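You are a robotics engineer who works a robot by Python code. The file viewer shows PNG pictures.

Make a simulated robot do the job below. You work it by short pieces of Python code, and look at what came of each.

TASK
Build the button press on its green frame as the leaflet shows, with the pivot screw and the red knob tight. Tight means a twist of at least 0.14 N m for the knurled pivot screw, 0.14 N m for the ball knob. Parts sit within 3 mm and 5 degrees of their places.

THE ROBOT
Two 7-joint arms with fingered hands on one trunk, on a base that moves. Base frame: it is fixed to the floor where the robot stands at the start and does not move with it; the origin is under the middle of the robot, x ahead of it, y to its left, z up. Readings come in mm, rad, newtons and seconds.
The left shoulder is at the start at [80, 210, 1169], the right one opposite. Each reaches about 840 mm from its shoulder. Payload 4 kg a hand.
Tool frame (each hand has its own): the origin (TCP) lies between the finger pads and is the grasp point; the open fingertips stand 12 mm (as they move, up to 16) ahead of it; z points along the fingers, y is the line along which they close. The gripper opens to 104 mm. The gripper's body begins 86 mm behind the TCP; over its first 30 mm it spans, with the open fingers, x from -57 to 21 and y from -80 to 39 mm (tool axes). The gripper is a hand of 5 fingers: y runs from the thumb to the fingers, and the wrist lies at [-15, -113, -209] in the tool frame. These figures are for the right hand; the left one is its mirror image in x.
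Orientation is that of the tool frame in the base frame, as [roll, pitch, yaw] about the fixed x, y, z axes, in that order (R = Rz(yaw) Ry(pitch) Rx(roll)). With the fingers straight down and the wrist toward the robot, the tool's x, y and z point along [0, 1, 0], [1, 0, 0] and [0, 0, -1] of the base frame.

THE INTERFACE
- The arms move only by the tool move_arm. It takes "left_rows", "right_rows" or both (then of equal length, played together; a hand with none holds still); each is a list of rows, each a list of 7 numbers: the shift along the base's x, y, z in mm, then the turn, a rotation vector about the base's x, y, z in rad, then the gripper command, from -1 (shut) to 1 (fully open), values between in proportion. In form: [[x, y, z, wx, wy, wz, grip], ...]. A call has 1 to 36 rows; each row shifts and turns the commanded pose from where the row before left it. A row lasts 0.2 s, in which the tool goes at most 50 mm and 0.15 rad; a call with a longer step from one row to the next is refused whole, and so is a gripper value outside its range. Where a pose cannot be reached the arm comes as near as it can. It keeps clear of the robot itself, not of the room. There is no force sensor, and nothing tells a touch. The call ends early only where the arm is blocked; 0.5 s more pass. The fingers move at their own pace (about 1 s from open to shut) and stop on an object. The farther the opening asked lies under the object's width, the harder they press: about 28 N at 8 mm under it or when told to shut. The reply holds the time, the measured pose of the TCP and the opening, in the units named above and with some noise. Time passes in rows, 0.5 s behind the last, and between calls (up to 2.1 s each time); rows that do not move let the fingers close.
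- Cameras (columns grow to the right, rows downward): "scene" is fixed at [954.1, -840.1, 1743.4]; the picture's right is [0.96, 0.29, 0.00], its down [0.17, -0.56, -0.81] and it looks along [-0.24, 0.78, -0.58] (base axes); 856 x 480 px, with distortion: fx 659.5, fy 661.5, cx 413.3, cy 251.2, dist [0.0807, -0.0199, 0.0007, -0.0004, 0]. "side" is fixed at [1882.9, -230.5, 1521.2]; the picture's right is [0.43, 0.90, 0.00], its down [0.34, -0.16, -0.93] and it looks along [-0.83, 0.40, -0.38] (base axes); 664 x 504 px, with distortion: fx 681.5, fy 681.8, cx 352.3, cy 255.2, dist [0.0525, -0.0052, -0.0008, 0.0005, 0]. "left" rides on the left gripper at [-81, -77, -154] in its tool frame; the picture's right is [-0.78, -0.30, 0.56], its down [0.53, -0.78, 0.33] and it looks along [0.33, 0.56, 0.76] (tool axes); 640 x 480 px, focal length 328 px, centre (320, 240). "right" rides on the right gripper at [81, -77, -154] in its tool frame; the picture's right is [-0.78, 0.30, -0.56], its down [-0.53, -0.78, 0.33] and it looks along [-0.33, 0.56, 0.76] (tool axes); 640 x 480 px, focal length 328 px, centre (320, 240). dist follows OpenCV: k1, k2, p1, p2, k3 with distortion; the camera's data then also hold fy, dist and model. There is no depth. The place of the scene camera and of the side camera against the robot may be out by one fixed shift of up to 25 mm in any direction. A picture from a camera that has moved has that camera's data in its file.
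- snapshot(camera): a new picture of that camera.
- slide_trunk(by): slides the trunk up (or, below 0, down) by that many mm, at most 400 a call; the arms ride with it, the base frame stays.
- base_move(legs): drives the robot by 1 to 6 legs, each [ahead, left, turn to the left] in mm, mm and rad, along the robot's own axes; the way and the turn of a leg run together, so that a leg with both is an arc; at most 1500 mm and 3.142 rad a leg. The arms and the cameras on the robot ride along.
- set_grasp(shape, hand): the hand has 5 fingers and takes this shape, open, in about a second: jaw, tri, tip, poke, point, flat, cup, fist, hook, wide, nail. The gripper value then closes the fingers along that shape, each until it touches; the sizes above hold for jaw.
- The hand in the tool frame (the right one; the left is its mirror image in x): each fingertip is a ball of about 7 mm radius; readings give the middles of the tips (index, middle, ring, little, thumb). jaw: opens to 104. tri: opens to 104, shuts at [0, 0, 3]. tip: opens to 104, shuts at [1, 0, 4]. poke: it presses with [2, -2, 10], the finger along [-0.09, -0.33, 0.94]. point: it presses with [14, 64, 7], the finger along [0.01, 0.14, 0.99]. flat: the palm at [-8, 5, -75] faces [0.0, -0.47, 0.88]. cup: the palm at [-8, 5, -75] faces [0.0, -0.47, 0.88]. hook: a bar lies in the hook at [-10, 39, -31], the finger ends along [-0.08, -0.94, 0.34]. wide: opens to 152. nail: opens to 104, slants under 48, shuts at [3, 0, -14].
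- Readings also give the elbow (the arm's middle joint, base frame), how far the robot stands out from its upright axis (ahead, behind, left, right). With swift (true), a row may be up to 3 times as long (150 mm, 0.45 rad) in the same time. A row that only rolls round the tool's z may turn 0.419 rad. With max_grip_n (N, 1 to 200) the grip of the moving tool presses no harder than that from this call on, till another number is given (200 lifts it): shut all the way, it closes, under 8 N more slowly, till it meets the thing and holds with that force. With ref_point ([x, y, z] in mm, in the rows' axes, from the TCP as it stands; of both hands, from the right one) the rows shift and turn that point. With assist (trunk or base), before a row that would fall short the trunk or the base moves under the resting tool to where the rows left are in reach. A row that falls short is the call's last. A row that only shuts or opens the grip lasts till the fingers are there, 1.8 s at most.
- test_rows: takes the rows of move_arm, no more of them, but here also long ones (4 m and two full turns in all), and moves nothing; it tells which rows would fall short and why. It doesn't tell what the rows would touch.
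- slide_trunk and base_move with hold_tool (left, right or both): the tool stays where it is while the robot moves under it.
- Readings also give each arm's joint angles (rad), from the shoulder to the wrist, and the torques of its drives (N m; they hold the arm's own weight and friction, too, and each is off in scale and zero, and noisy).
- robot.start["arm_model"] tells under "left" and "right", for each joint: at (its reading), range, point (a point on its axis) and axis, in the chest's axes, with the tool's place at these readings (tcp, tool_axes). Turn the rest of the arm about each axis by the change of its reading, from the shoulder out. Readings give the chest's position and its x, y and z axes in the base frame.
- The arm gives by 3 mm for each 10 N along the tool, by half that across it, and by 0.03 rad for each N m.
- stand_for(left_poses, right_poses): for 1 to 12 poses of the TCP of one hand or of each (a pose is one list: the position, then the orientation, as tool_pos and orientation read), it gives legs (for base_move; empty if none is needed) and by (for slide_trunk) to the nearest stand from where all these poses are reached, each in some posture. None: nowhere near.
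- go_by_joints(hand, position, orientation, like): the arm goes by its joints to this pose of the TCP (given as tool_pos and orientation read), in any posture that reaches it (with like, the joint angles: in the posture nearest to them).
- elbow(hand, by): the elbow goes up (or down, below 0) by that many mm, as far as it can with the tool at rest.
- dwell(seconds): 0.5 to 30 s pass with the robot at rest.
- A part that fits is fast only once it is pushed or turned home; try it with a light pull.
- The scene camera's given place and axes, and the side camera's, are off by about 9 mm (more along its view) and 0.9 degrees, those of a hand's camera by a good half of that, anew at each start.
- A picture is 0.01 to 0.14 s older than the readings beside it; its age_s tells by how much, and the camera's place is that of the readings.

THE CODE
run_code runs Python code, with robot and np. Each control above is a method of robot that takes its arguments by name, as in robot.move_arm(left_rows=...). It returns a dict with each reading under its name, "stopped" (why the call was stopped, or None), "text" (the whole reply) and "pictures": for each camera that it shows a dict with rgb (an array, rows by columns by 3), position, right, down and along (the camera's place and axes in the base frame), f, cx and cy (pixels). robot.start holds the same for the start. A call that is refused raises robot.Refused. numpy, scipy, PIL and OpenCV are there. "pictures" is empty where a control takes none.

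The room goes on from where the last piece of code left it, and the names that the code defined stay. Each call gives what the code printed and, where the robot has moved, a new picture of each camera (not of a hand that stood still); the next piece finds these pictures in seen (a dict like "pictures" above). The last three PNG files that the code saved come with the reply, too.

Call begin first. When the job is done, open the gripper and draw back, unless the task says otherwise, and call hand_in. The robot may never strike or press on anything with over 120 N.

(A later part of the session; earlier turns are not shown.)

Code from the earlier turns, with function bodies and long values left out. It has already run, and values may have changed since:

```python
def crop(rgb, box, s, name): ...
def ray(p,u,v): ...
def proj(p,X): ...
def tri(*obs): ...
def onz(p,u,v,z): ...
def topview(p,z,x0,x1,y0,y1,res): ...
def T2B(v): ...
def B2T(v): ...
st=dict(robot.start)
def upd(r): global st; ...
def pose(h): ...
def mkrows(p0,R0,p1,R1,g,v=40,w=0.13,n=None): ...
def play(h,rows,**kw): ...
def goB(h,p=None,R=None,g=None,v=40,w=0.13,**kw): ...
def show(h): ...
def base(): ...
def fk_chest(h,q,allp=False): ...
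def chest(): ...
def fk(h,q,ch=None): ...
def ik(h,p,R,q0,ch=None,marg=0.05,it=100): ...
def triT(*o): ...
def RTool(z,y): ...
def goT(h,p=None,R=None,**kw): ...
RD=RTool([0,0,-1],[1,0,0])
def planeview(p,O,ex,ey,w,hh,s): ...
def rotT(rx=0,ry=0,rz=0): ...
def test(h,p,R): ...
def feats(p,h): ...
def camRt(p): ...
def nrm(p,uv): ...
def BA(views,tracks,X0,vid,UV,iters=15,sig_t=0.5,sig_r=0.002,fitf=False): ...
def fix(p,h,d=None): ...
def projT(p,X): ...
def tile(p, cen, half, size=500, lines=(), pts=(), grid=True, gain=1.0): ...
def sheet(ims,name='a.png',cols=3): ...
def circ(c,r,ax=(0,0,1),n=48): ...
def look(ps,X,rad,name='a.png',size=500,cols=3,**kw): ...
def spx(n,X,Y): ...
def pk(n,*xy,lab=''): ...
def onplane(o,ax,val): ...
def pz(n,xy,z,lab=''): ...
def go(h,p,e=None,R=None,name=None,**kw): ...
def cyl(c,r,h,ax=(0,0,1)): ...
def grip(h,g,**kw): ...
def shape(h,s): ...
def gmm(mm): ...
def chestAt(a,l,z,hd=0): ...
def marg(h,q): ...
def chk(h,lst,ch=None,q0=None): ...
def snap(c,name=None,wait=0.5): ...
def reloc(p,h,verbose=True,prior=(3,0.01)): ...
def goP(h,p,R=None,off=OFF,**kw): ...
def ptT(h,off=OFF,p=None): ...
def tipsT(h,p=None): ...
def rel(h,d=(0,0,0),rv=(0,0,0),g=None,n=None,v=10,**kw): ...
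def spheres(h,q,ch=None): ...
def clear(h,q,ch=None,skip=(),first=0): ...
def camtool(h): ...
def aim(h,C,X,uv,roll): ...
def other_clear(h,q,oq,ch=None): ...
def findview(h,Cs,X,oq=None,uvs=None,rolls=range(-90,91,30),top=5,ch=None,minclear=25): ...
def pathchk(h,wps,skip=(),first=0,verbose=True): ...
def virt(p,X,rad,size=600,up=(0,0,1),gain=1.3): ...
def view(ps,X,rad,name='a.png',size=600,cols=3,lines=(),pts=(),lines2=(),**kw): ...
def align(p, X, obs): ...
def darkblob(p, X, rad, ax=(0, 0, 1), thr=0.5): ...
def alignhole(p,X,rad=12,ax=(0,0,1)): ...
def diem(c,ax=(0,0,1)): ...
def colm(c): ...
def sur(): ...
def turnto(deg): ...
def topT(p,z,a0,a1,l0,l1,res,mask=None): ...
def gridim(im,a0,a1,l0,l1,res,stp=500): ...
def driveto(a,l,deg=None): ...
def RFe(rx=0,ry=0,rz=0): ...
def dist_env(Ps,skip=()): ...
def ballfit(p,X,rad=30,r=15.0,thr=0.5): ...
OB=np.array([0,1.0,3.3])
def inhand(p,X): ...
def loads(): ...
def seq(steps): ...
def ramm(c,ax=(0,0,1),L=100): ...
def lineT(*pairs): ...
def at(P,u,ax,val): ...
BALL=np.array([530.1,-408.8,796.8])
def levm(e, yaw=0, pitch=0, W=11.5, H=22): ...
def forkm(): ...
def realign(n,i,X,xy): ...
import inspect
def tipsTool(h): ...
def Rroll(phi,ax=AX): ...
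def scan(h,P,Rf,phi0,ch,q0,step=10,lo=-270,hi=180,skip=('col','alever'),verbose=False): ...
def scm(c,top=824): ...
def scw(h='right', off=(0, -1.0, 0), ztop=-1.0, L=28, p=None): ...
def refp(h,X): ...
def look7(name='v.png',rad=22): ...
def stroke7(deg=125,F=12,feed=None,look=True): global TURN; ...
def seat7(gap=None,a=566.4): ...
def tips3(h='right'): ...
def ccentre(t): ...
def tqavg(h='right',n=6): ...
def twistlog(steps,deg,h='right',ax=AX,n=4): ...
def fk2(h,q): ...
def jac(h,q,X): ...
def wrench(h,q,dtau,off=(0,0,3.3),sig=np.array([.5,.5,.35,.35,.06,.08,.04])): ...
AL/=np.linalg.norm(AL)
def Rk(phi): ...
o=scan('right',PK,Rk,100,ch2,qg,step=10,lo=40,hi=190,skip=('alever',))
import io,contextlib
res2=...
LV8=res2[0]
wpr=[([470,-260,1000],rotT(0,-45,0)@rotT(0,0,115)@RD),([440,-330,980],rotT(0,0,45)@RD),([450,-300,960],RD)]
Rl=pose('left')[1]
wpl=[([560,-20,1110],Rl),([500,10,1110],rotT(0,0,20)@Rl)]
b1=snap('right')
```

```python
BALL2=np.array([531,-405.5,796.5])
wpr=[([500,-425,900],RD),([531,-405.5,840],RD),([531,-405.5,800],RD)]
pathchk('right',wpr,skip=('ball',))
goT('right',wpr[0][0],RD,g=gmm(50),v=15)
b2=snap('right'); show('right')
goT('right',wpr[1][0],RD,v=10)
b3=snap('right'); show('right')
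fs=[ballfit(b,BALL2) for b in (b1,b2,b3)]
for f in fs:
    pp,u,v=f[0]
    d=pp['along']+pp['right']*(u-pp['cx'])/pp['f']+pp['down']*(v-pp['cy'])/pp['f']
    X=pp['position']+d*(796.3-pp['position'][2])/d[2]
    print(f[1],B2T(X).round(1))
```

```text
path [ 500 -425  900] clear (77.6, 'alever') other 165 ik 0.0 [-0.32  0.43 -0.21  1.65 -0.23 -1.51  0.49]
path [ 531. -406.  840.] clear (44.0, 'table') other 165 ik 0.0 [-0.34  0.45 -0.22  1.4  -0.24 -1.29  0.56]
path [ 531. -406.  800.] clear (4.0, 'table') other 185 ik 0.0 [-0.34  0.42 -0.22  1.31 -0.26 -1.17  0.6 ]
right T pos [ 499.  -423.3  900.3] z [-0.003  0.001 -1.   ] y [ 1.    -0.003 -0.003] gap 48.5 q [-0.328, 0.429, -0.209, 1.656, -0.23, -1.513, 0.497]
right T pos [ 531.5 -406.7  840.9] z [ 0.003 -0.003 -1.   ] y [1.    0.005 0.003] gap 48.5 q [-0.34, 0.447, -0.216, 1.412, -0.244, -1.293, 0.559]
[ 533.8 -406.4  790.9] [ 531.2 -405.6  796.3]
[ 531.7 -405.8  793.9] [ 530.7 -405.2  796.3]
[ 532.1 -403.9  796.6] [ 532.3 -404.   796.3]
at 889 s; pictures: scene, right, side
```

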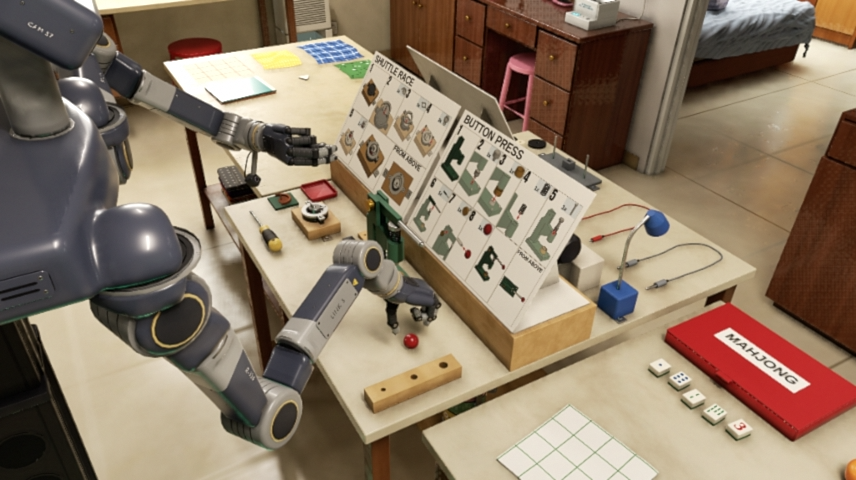

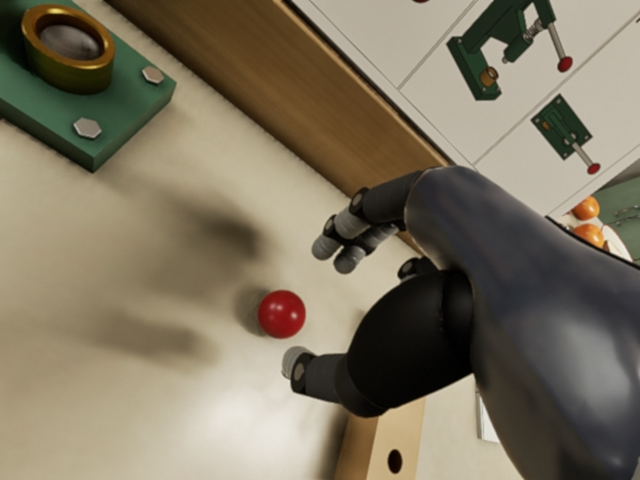

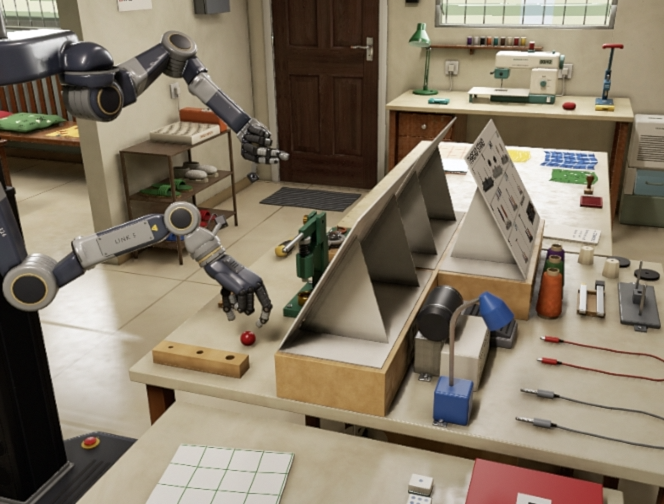

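```python
BALL2=np.array([531.4,-404.9,796.0])
goP('right',BALL2+[0,0,14],RD,off=OB,g=gmm(42),v=8)
goP('right',BALL2+[0,0,0],RD,off=OB,v=4)
b4=snap('right'); show('right'); print(ptT('right',OB), tips3().tolist())
def ballin(b,z=796.0,h='right'):
    f=ballfit(b,ptT(h,OB)); pp,u,v=f[0]
    d=pp['along']+pp['right']*(u-pp['cx'])/pp['f']+pp['down']*(v-pp['cy'])/pp['f']
    P,R=pose(h); n=R[:,2]
    X=pp['position']+d*((P+R@OB-pp['position'])@n)/(d@n)
    return ((X-P)@R).round(2), ((T2B(f[1])-P)@R).round(1)
print(ballin(b4))
view([b4],BALL2,40,'v.png',size=600)
```

```text
right T pos [ 530.5 -404.5  800.5] z [-0.002 -0.005 -1.   ] y [ 1.     0.006 -0.002] gap 42.3 q [-0.344, 0.41, -0.222, 1.321, -0.267, -1.176, 0.602]
[ 531.50936419 -404.48197907  797.1984528 ] [[9.3, 28.5, 3.4], [-7.5, 29.9, 4.0], [0.0, -28.7, 2.6]]
(array([-0.49,  1.68,  3.3 ]), array([-1.1,  2.3,  4.5]))
at 892 s; pictures: scene, right, side, v.png
```

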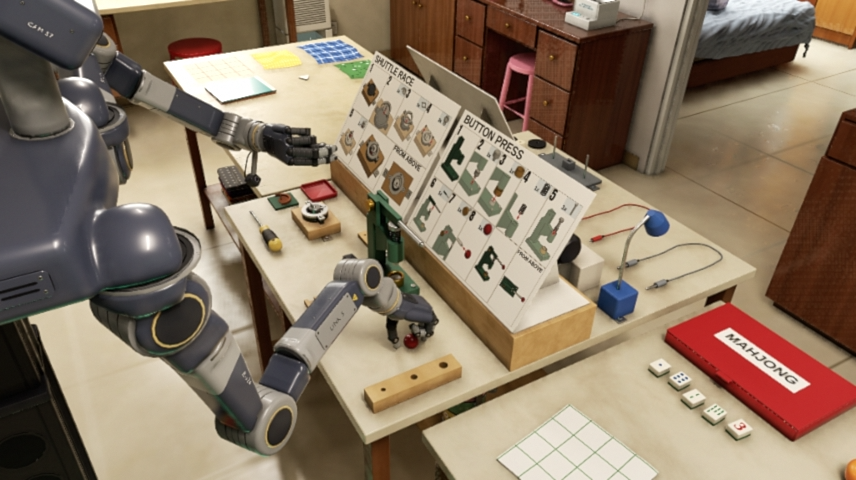

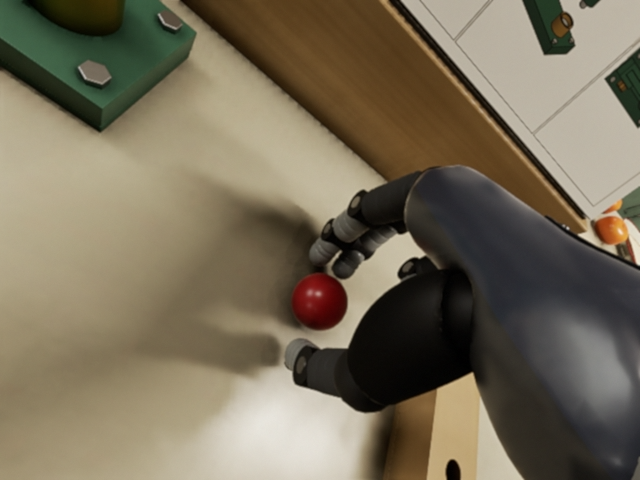

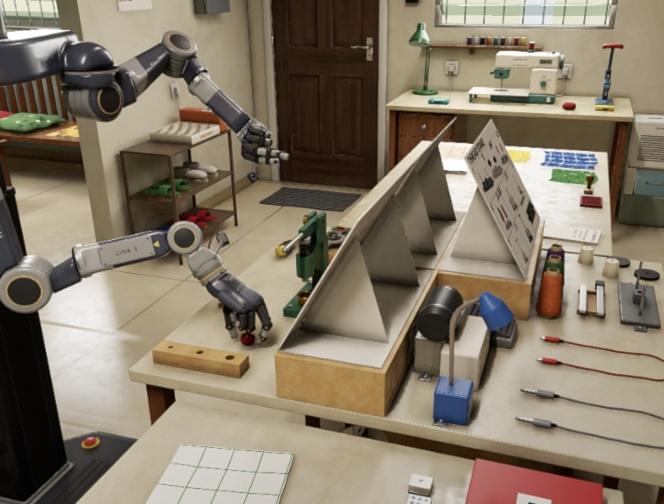

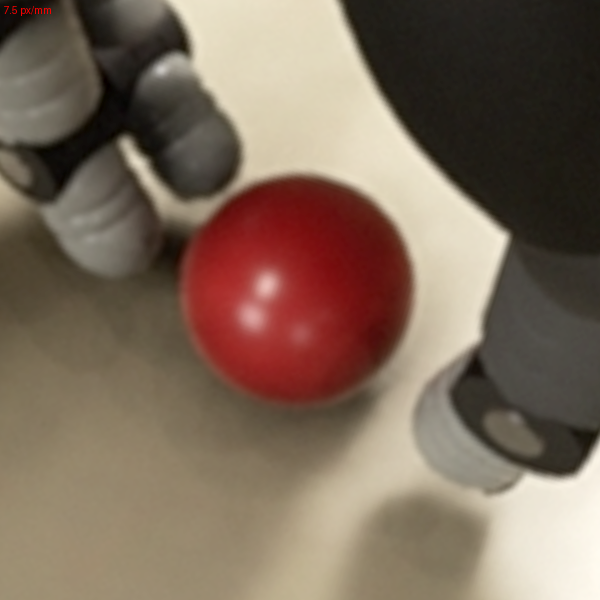

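```python
rel('right',(0,-0.3,-1.3),n=1)
grip('right',gmm(34),max_grip_n=3)
grip('right',-1,max_grip_n=3); print(tips3().tolist(),ccentre(tips3()))
b5=snap('right'); print(ballin(b5))
grip('right',-1,max_grip_n=14); print(tips3().tolist(),ccentre(tips3()))
b6=snap('right'); print(ballin(b6))
rel('right',(0,0,16),v=4)
rel('right',(-15,-10,50),v=10)
b7=snap('right'); print(ballin(b7)); show('right'); print(tips3().tolist(),ccentre(tips3()))
```

```text
[[9.1, 19.2, 4.0], [-7.8, 19.1, 4.8], [-0.2, -22.1, 2.9]] (array([ 0.76698611, -0.62065305]), np.float64(21.501102475505153))
(array([ 0.84, -0.56,  3.3 ]), array([ 1.9, -1.5,  1.2]))
[[8.9, 17.7, 3.5], [-8.6, 18.9, 2.9], [0.1, -20.3, 2.5]] (array([-1.10499438, -0.0020013 ]), np.float64(20.333734594574327))
(array([0.91, 0.1 , 3.3 ]), array([ 2.3, -1.2,  0.6]))
(array([0.97, 0.75, 3.3 ]), array([0.1, 1.6, 5.1]))
right T pos [ 514.7 -416.2  864.4] z [-0.002 -0.005 -1.   ] y [ 1.     0.006 -0.002] gap 23.5 q [-0.333, 0.421, -0.211, 1.532, -0.241, -1.386, 0.524]
[[8.1, 17.7, 3.5], [-9.0, 19.1, 4.1], [0.1, -20.3, 2.5]] (array([-1.95844175, -0.02453858]), np.float64(20.379683960674004))
at 899 s; pictures: scene, right, side
```

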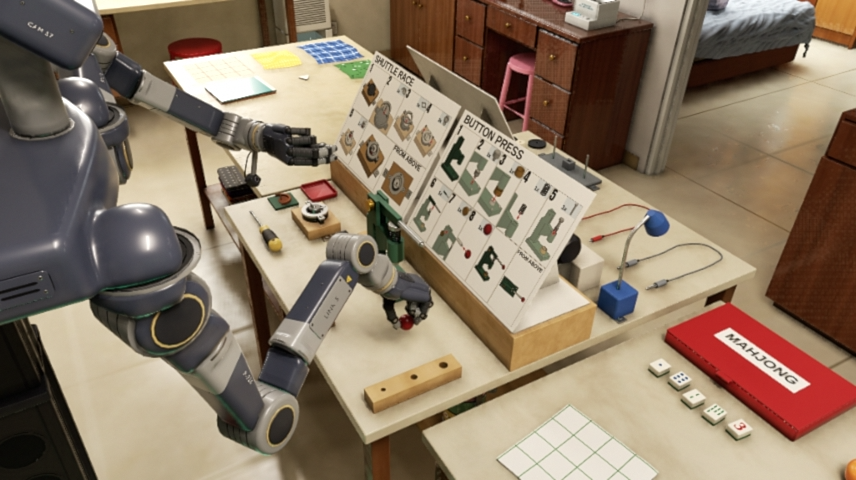

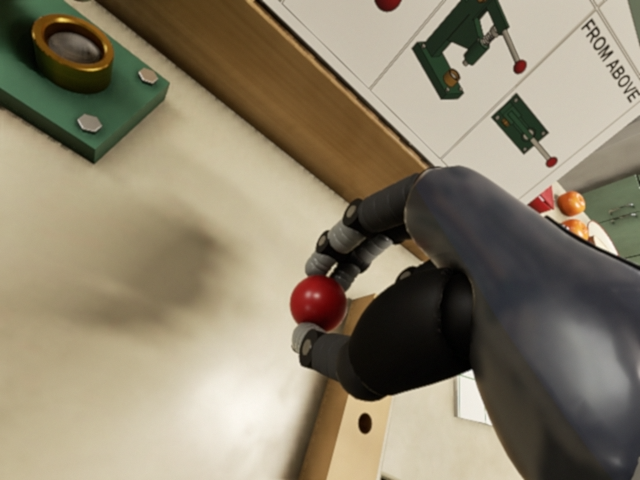

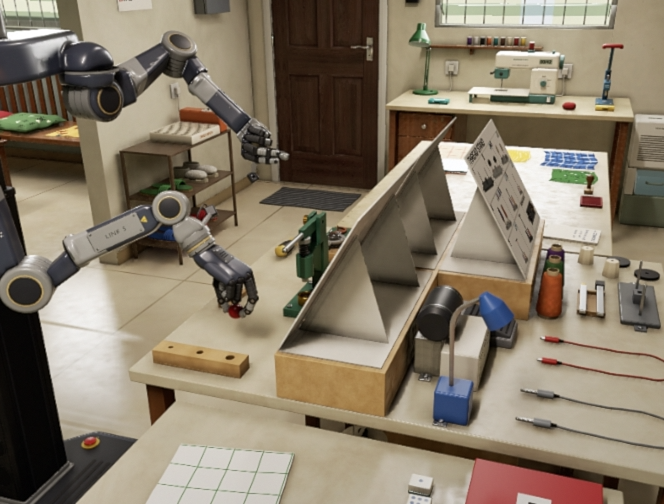

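```python
wpr=[([480,-450,930],rotT(30,0,0)@RD),([450,-440,975],Rk(90))]
pathchk('right',wpr,skip=('ball',))
qR=ik('right',T2B(np.array([450,-440,975.])),Rk(90),o[90][0])[0]
Cs=[np.array([450,-440+d,975.]) for d in (150,180)]
with contextlib.redirect_stdout(io.StringIO()):
    res3=findview('left',Cs,np.array([450,-425,975.]),oq=qR,rolls=range(-180,180,30),top=20)
for i,r in enumerate(res3[:12]):
    print(i,round(r[0]),r[1],r[2],r[3],r[4].round(),r[6].round(2),r[7],r[8],round(r[9]))
print(st['left_joint angles'])
```

```text
path [ 480 -450  930] clear (76.0, 'alever') other 178 ik 0.0 [-0.14  0.24  0.    1.87  0.32 -1.36  0.38]
path [ 450 -440  975] clear (103.0, 'block') other 282 ik 0.0 [-0.02 -0.04  0.16  1.64  1.56 -1.05  0.04]
0 93 [ 450. -290.  975.] (420, 110) 120 [ 514. -443. 1070.] [ 0.63  1.51 -2.09  1.5  -2.4  -0.8   2.39] 97.3 alever 71
1 92 [ 450. -260.  975.] (420, 110) 120 [ 514. -413. 1070.] [ 0.69  1.53 -2.13  1.5  -2.43 -0.87  2.42] 90.5 alever 76
2 90 [ 450. -290.  975.] (540, 120) 120 [ 489. -425. 1104.] [ 0.65  1.44 -2.09  1.41 -2.46 -1.14  2.47] 73.1 screw 104
3 90 [ 450. -260.  975.] (540, 120) 120 [ 489. -395. 1104.] [ 0.71  1.46 -2.11  1.4  -2.49 -1.21  2.5 ] 69.6 screw 115
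4 87 [ 450. -290.  975.] (420, 110) 150 [ 458. -443. 1089.] [ 0.76  1.38 -2.04  1.66 -2.57 -0.75  1.87] 112.0 alever 63
5 86 [ 450. -260.  975.] (420, 110) 150 [ 458. -413. 1089.] [ 0.83  1.41 -2.08  1.66 -2.6  -0.83  1.9 ] 107.8 spr 73
6 85 [ 450. -290.  975.] (470, 200) 120 [ 460. -453. 1074.] [ 0.57  1.55 -2.15  1.44 -2.57 -1.06  2.46] 90.0 screw 70
7 85 [ 450. -260.  975.] (470, 200) 120 [ 460. -423. 1074.] [ 0.64  1.57 -2.17  1.44 -2.6  -1.12  2.48] 82.7 screw 77
8 82 [ 450. -290.  975.] (540, 120) 150 [ 419. -425. 1107.] [ 0.75  1.4  -2.08  1.56 -2.7  -1.12  2.  ] 105.2 screw 97
9 81 [ 450. -260.  975.] (540, 120) 150 [ 419. -395. 1107.] [ 0.82  1.42 -2.1   1.56 -2.73 -1.2   2.03] 102.5 screw 109
10 80 [ 450. -260.  975.] (470, 200) 150 [ 409. -423. 1066.] [ 0.74  1.54 -2.17  1.63 -2.74 -0.98  1.94] 107.6 spr 64
11 79 [ 450. -260.  975.] (540, 300) 120 [ 396. -416. 1072.] [ 0.58  1.62 -2.24  1.41 -2.74 -1.38  2.39] 78.5 screw 79
[1.354, 1.754, -2.227, 1.604, -2.431, -1.126, 2.494]
at 899 s; pictures: none, as the robot has not moved
```

```python
for pT,R in wpr:
    goT('right',pT,R,v=15,w=0.1); show('right')
LH=res3[1]
wpl=[([490,-260,1110],LH[5]),(LH[4],LH[5])]
r=pathchk('left',wpl)
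if min(x[0] for x in r)>35 and min(x[1] for x in r)>45:
    for pT,R in wpl:
        goT('left',pT,R,v=20,w=0.1); show('left')
    h1=snap('left')
    XB=ptT('right',OB)
    print(B2T(h1['position']),XB)
    view([h1],XB,30,'v.png',size=800,gain=1.3)
```

```text
right T pos [ 480.6 -448.5  929.4] z [-0.003  0.505 -0.863] y [ 1.     0.001 -0.002] gap 23.2 q [-0.138, 0.232, 0.003, 1.88, 0.33, -1.367, 0.377]
right T pos [ 448.1 -441.4  974. ] z [ 0.011  1.    -0.001] y [ 1.    -0.011 -0.008] gap 22.9 q [-0.012, -0.051, 0.161, 1.656, 1.557, -1.059, 0.045]
path [ 490 -260 1110] clear (121.6, 'screw') other 194 ik 0.0 [ 1.03  1.73 -2.21  1.52 -2.53 -1.22  2.59]
path [ 514. -413. 1070.] clear (90.5, 'alever') other 77 ik 0.0 [ 0.69  1.53 -2.12  1.5  -2.43 -0.86  2.43]
left T pos [ 488.5 -262.2 1110.4] z [ 0.705 -0.709 -0.023] y [-0.695 -0.698  0.171] gap 14.8 q [1.042, 1.735, -2.206, 1.546, -2.529, -1.208, 2.576]
left T pos [ 513.9 -413.8 1072.1] z [ 0.699 -0.715 -0.024] y [-0.702 -0.692  0.171] gap 14.8 q [0.695, 1.548, -2.128, 1.515, -2.414, -0.866, 2.417]
[ 447.98055666 -259.38888559  974.04515227] [ 449.91418958 -439.36593444  974.28428312]
at 909 s; pictures: scene, right, left, side, v.png
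```

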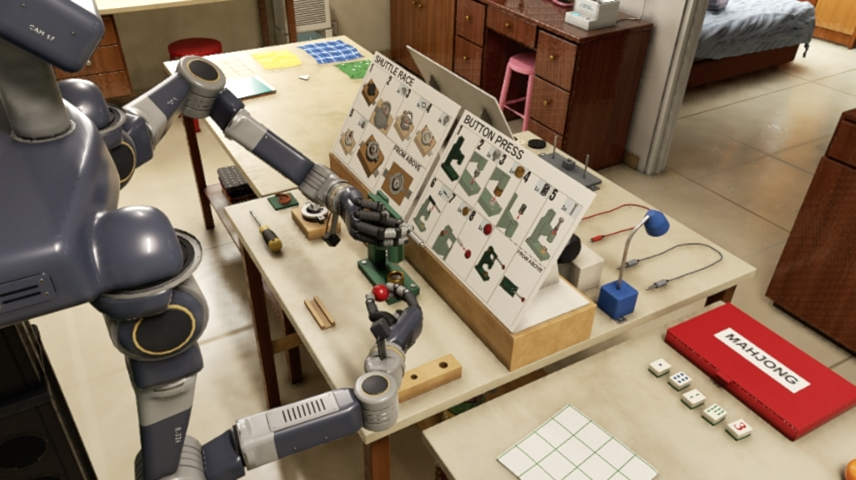

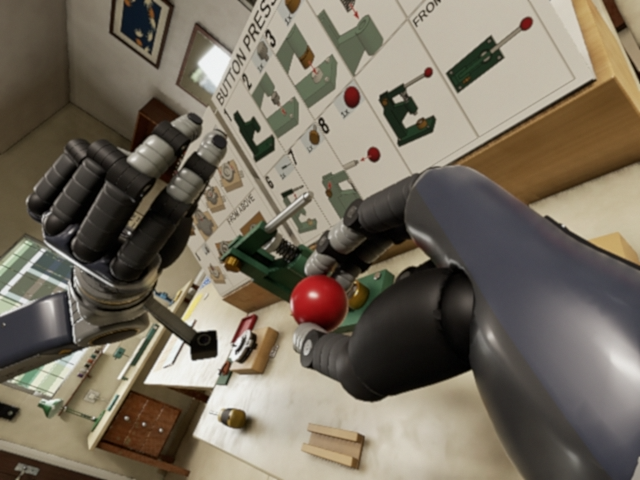

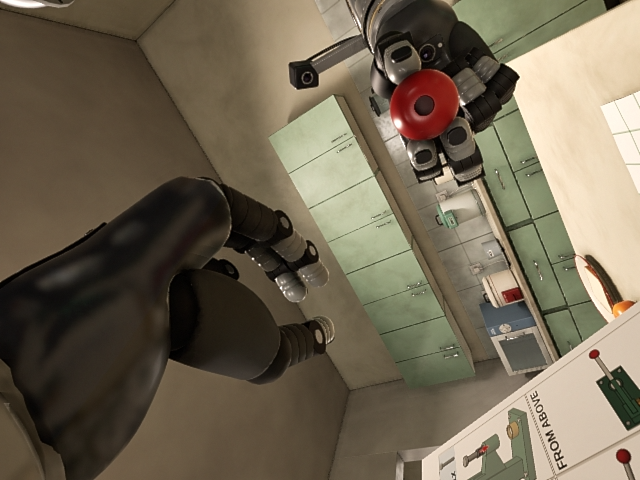

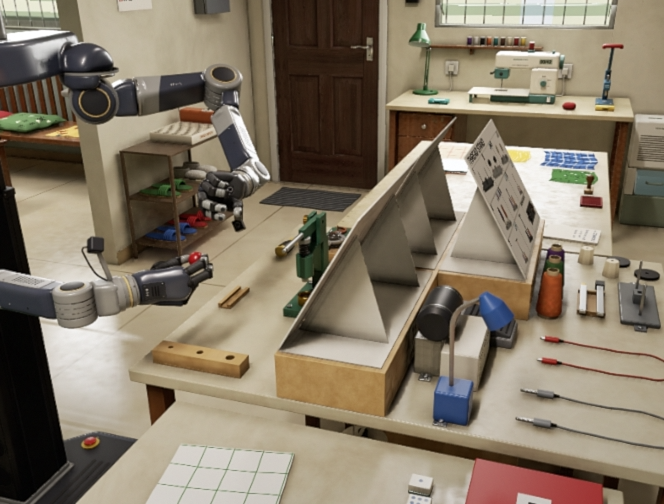

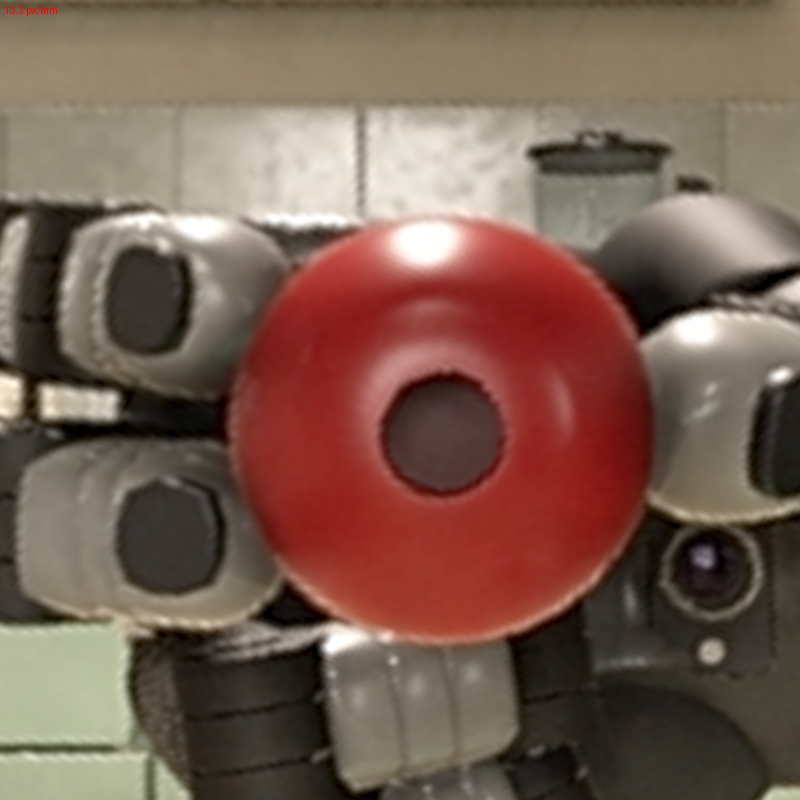

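```python
wpl=[([540,-340,1100],rotT(0,0,25)@LH[5]),([575,-283,1090],LV8[5]),(LV8[4]+[0,0,3],LV8[5])]
r=pathchk('left',wpl)
if min(x[0] for x in r)>35 and min(x[1] for x in r)>45:
    for pT,R in wpl:
        goT('left',pT,R,v=20,w=0.1); show('left')
    h2=snap('left')
    view([h2],[591,-330,973],45,'v.png',size=800,gain=1.3)
    wpr=[([540,-430,975],Rk(110)),([591,-390,973],Rk(135))]
    pathchk('right',wpr,skip=('ball',))
```

```text
path [ 540 -340 1100] clear (95.5, 'alever') other 89 ik 0.0 [ 1.01  1.4  -1.92  1.8  -2.18 -0.39  2.06]
path [ 575 -283 1090] clear (73.9, 'alever') other 103 ik 0.0 [ 1.13  0.66 -1.7   1.76 -1.86 -0.43  1.82]
path [ 585. -283. 1071.] clear (53.3, 'alever') other 99 ik 0.0 [ 1.09  0.69 -1.72  1.68 -1.91 -0.51  1.9 ]
left T pos [ 540.7 -339.3 1097.1] z [ 0.938 -0.346 -0.027] y [-0.338 -0.927  0.164] gap 14.8 q [1.019, 1.375, -1.916, 1.806, -2.215, -0.382, 2.066]
left T pos [ 575.5 -282.6 1089.8] z [ 0.993 -0.023 -0.118] y [ 0.087 -0.542  0.836] gap 14.8 q [1.14, 0.648, -1.702, 1.758, -1.911, -0.431, 1.861]
left T pos [ 585.5 -281.9 1073.3] z [ 0.993 -0.024 -0.119] y [ 0.087 -0.542  0.836] gap 14.8 q [1.1, 0.677, -1.721, 1.684, -1.943, -0.503, 1.925]
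path [ 540 -430  975] clear (82.8, 'alever') other 103 ik 0.0 [-0.02  0.28  0.13  1.44  1.22 -1.1   0.56]
path [ 591 -390  973] clear (32.0, 'alever') other 119 ik 0.0 [-0.07  0.54  0.07  1.23  0.97 -1.22  1.09]
at 915 s; pictures: scene, left, side, v.png
```

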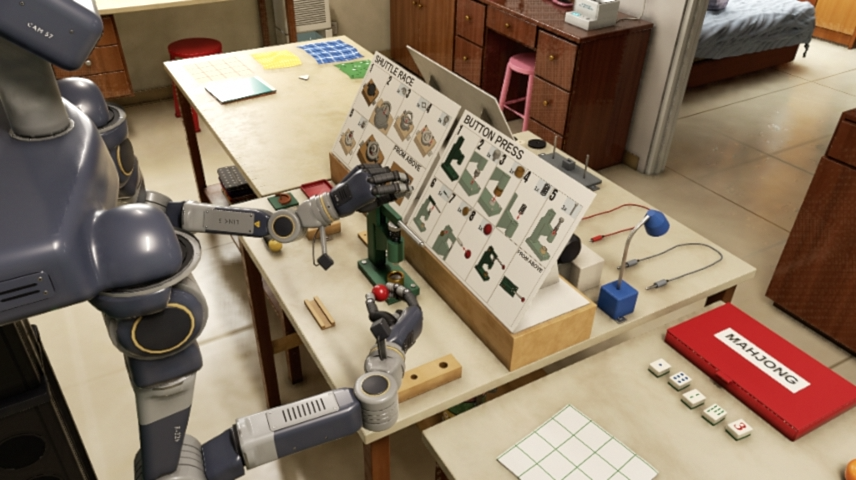

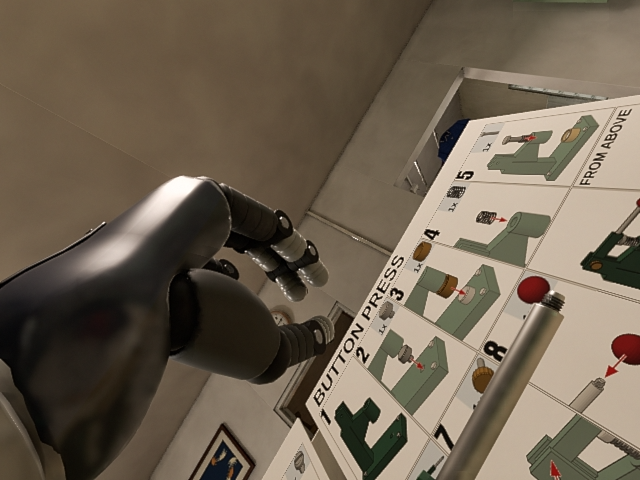

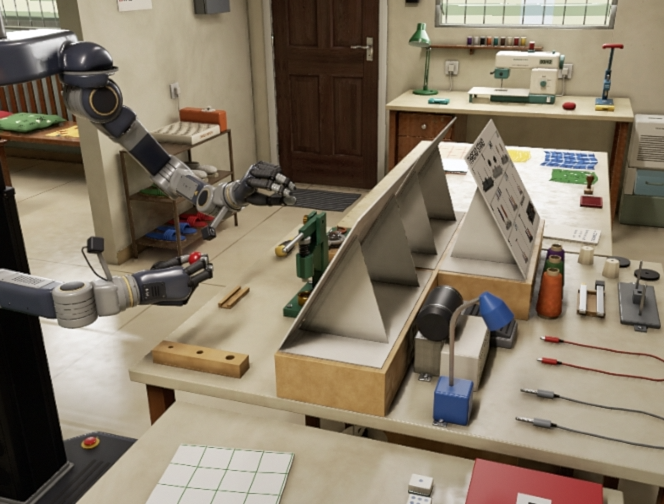

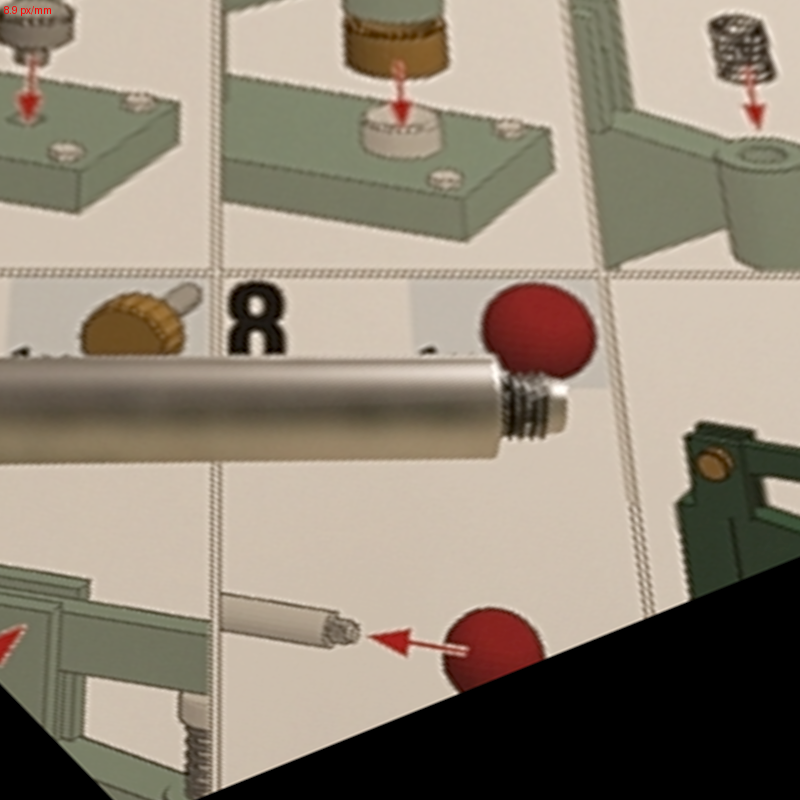

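```python
goT('right',[540,-430,975],Rk(110),v=15,w=0.1); show('right')
g1=snap('right')
goT('right',[591,-405,973],Rk(135),v=10,w=0.1); show('right')
g2=snap('right'); h3=snap('left',wait=0)
view([h3,g1,g2],[591,-360,973],55,'v.png',size=520,cols=3,gain=1.2,lines=[np.array([[591,-250,973.],[591,-345,973.]])])
```

```text
right T pos [ 540.  -428.2  974.9] z [0.013 1.    0.002] y [ 0.941 -0.011 -0.338] gap 24.1 q [-0.023, 0.272, 0.127, 1.454, 1.225, -1.1, 0.562]
right T pos [ 590.7 -405.3  972. ] z [ 0.014  1.    -0.007] y [ 0.706 -0.014 -0.708] gap 24.1 q [-0.037, 0.538, 0.075, 1.253, 0.967, -1.257, 1.087]
at 919 s; pictures: scene, right, side, v.png
```

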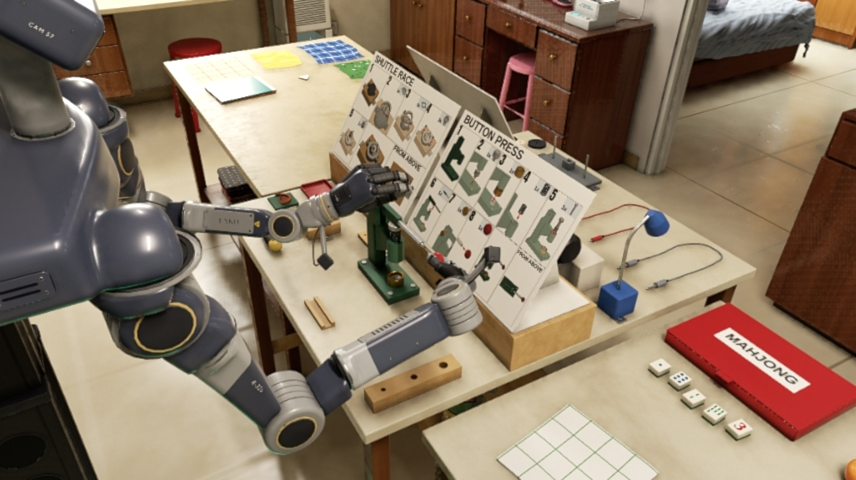

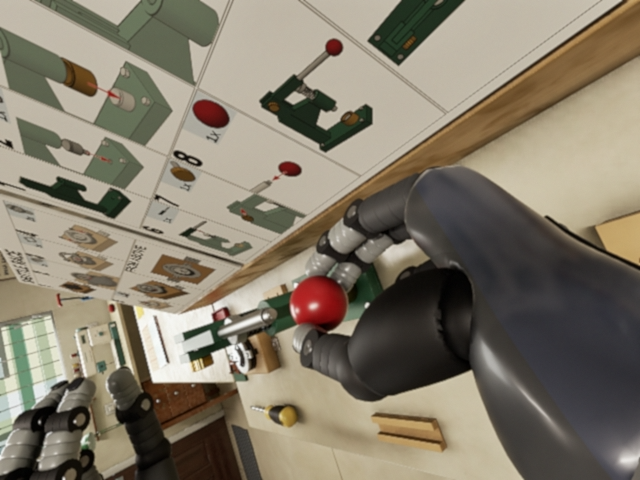

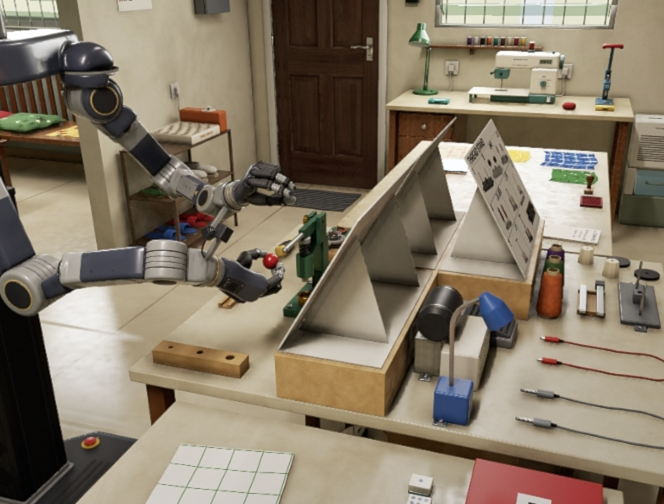

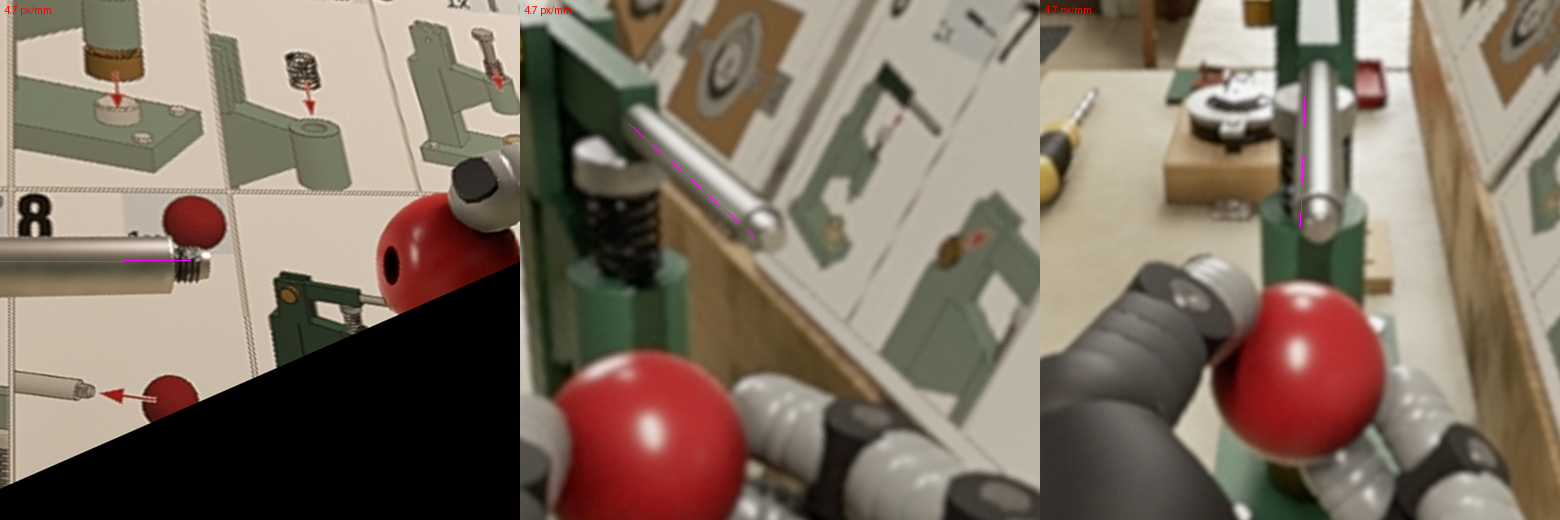

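```python
rel('right',AL*24+[3.3,0,0],v=5); show('right')
def look8(rad=30,name='v.png'):
    pl=snap('left'); pr=snap('right',wait=0)
    view([pl,pr],[594,-355,973],rad,name,size=720,cols=2,gain=1.2)
    return pl,pr
pl,pr=look8()
```

```text
right T pos [ 593.3 -381.2  973.2] z [ 0.018  1.    -0.006] y [ 0.709 -0.017 -0.705] gap 24.1 q [-0.084, 0.546, 0.061, 1.241, 0.949, -1.206, 1.119]
at 921 s; pictures: scene, right, side, v.png
```

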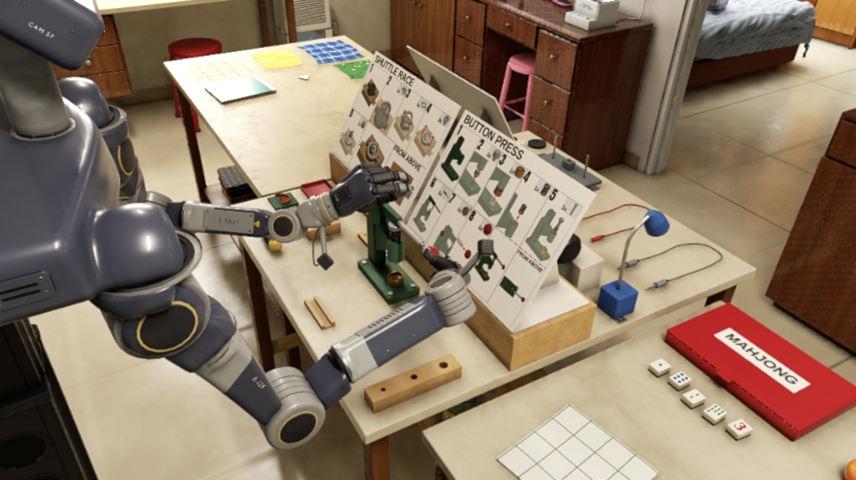

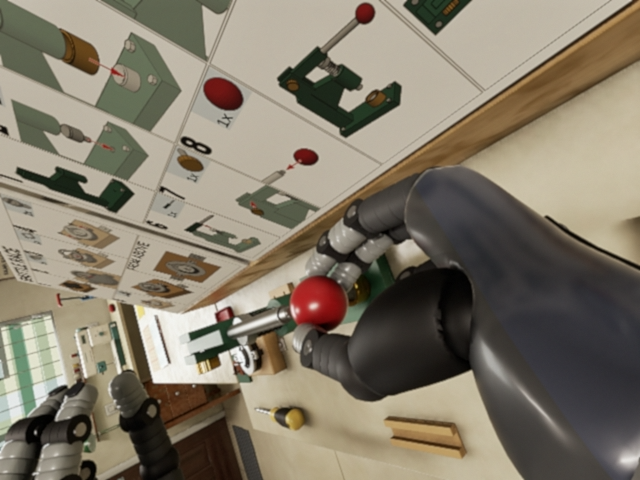

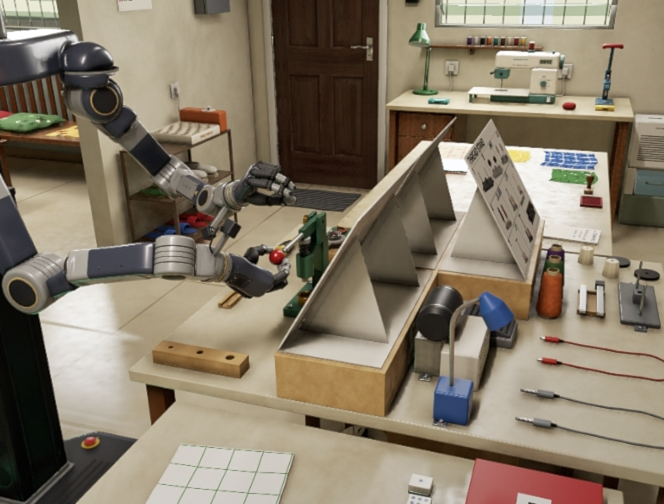

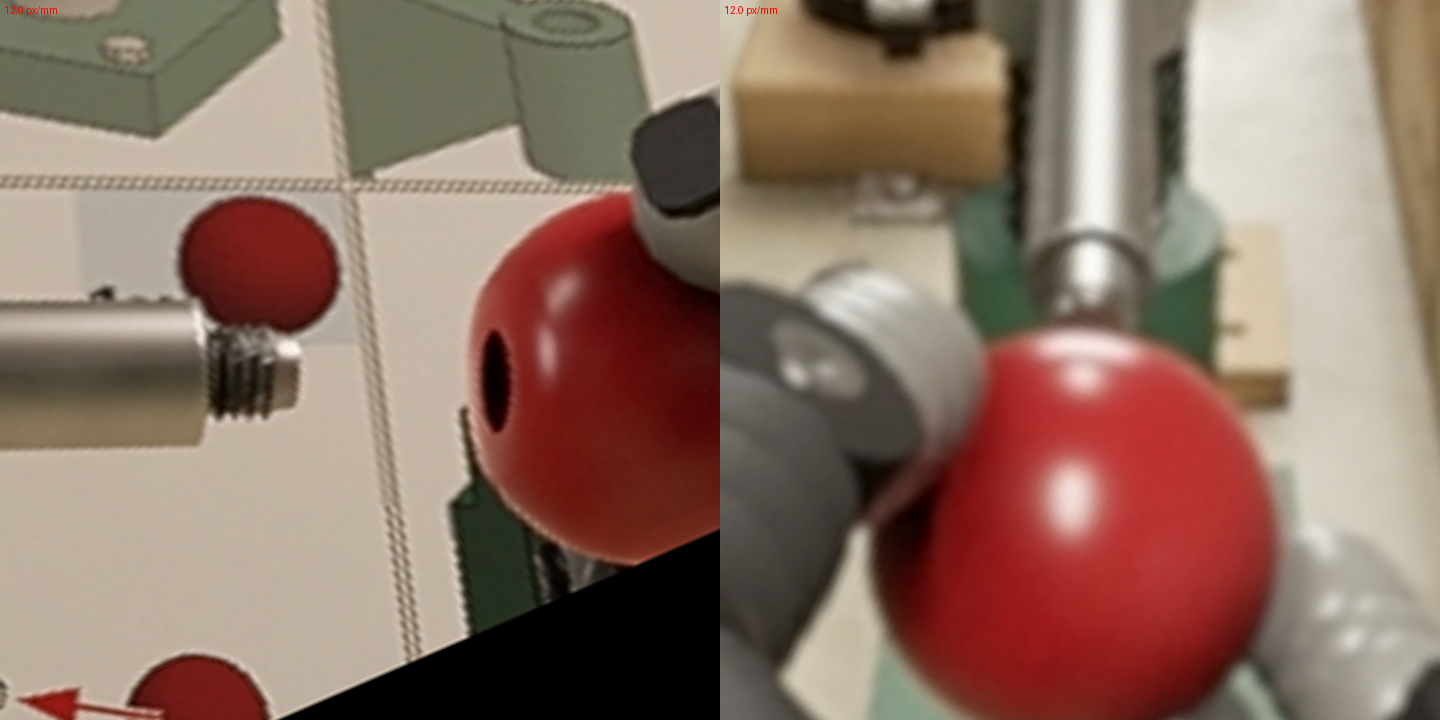

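```python
rel('right',AL*14+[0.6,0,0.75],v=3); show('right')
pl,pr=look8(25)
```

```text
right T pos [ 595.7 -366.2  973.7] z [ 0.015  1.    -0.007] y [ 0.706 -0.016 -0.708] gap 24.1 q [-0.112, 0.555, 0.052, 1.232, 0.939, -1.175, 1.138]
at 923 s; pictures: scene, right, side, v.png
```

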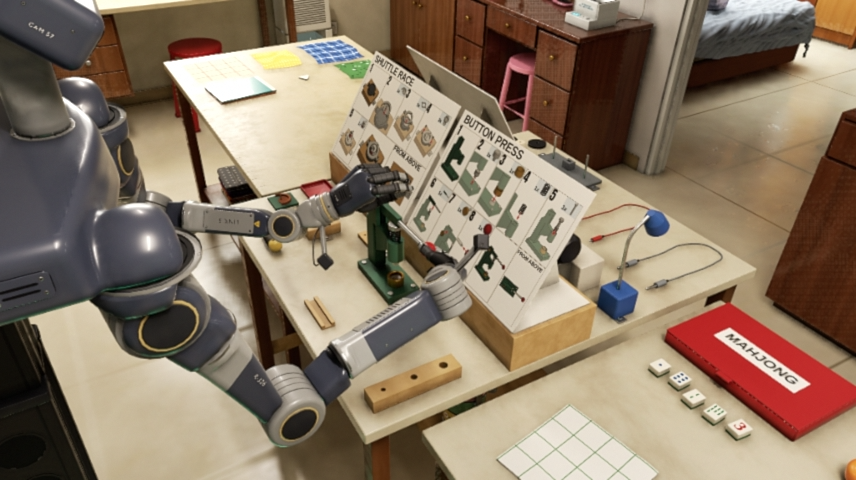

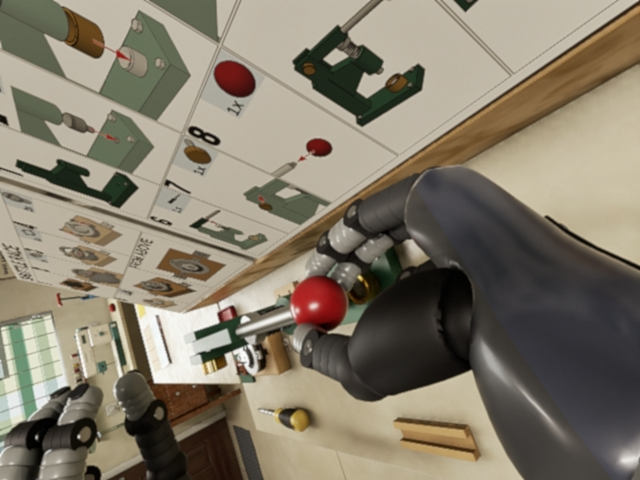

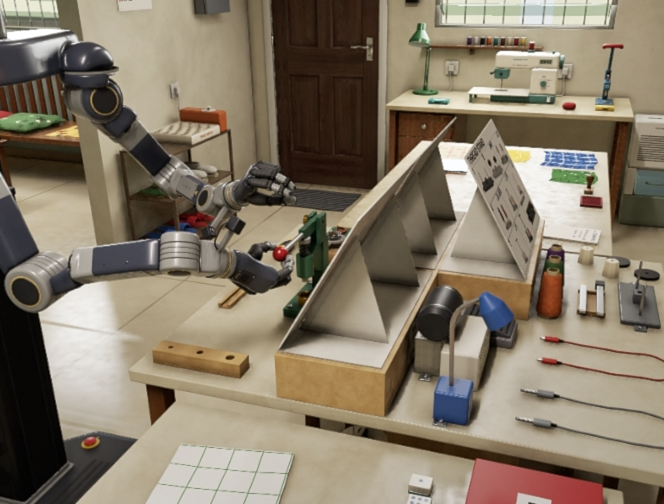

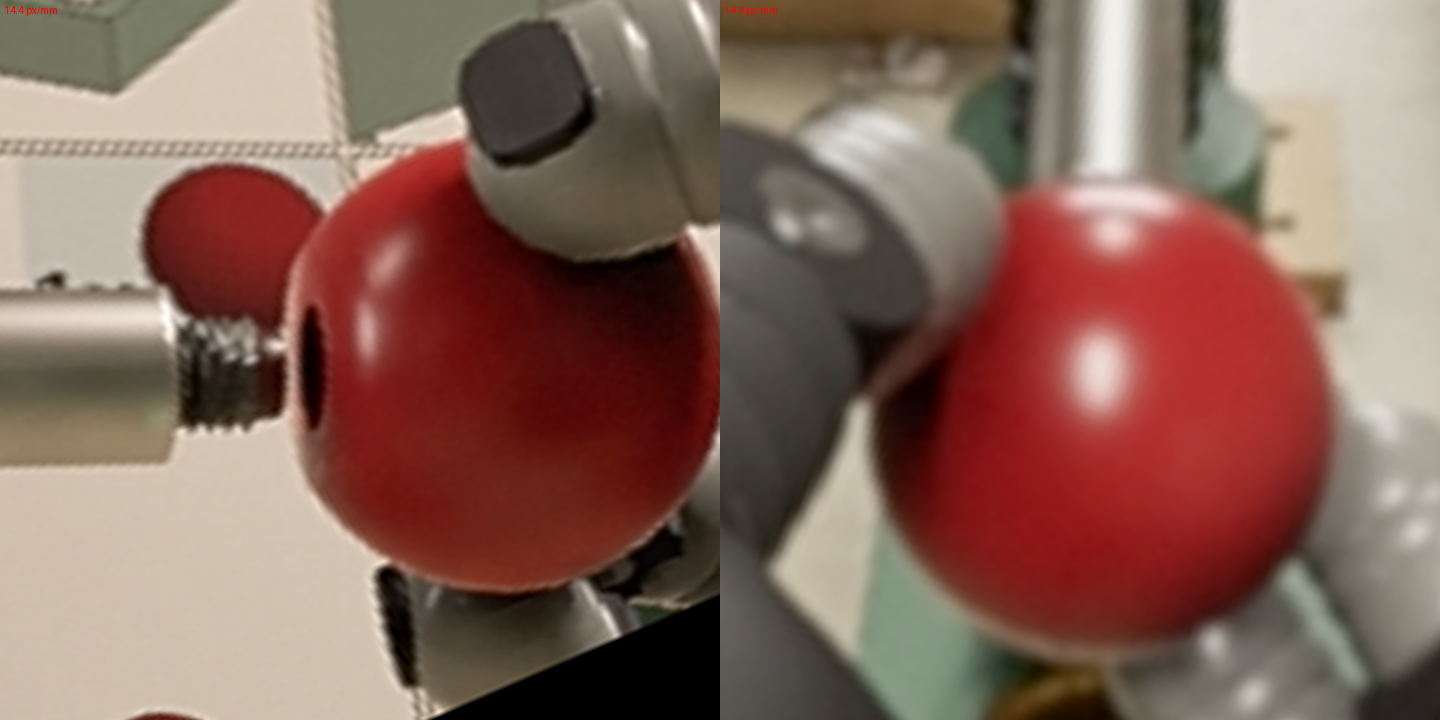

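```python
ps=[]
T0=tqavg(n=2).mean(0)
for d in ((0,3,-0.3),(0,1.5,0),(0,1.5,0)):
    rel('right',np.array(d)+[0.0125*d[1],0,0],v=1)
    ps.append(snap('left')); T=tqavg(n=2).mean(0); show('right'); print(tips3().tolist(),wrench('right',np.array(st['right_joint angles']),T-T0))
view(ps,[594,-355,973],22,'v.png',size=520,cols=3,gain=1.2)
```

```text
right T pos [ 596.8 -364.4  973.8] z [ 0.015  1.    -0.007] y [ 0.706 -0.016 -0.708] gap 24.1 q [-0.115, 0.557, 0.052, 1.227, 0.937, -1.169, 1.14]
[[7.9, 18.5, 4.5], [-9.3, 18.9, 4.0], [-1.6, -19.9, 3.6]] (array([ 0.1, -0.1,  0. ]), array([-0.005, -0.005, -0.   ]), 0.064)
right T pos [ 595.6 -363.1  973.8] z [ 0.015  1.    -0.007] y [ 0.706 -0.016 -0.708] gap 24.1 q [-0.117, 0.559, 0.051, 1.225, 0.937, -1.166, 1.141]
[[7.9, 18.5, 4.5], [-9.3, 18.9, 4.0], [-1.6, -19.9, 3.6]] (array([0.2, 0. , 0.3]), array([-0.012, -0.002,  0.041]), 0.064)
right T pos [ 594.8 -363.1  975.7] z [ 0.015  1.    -0.006] y [ 0.707 -0.015 -0.707] gap 23.9 q [-0.12, 0.559, 0.051, 1.227, 0.935, -1.166, 1.145]
[[7.9, 18.5, 4.5], [-9.3, 18.9, 4.0], [-1.6, -19.9, 3.6]] (array([ 1. , -0. ,  0.7]), array([ 0.003, -0.016,  0.032]), 0.064)
at 932 s; pictures: scene, right, side, v.png
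```

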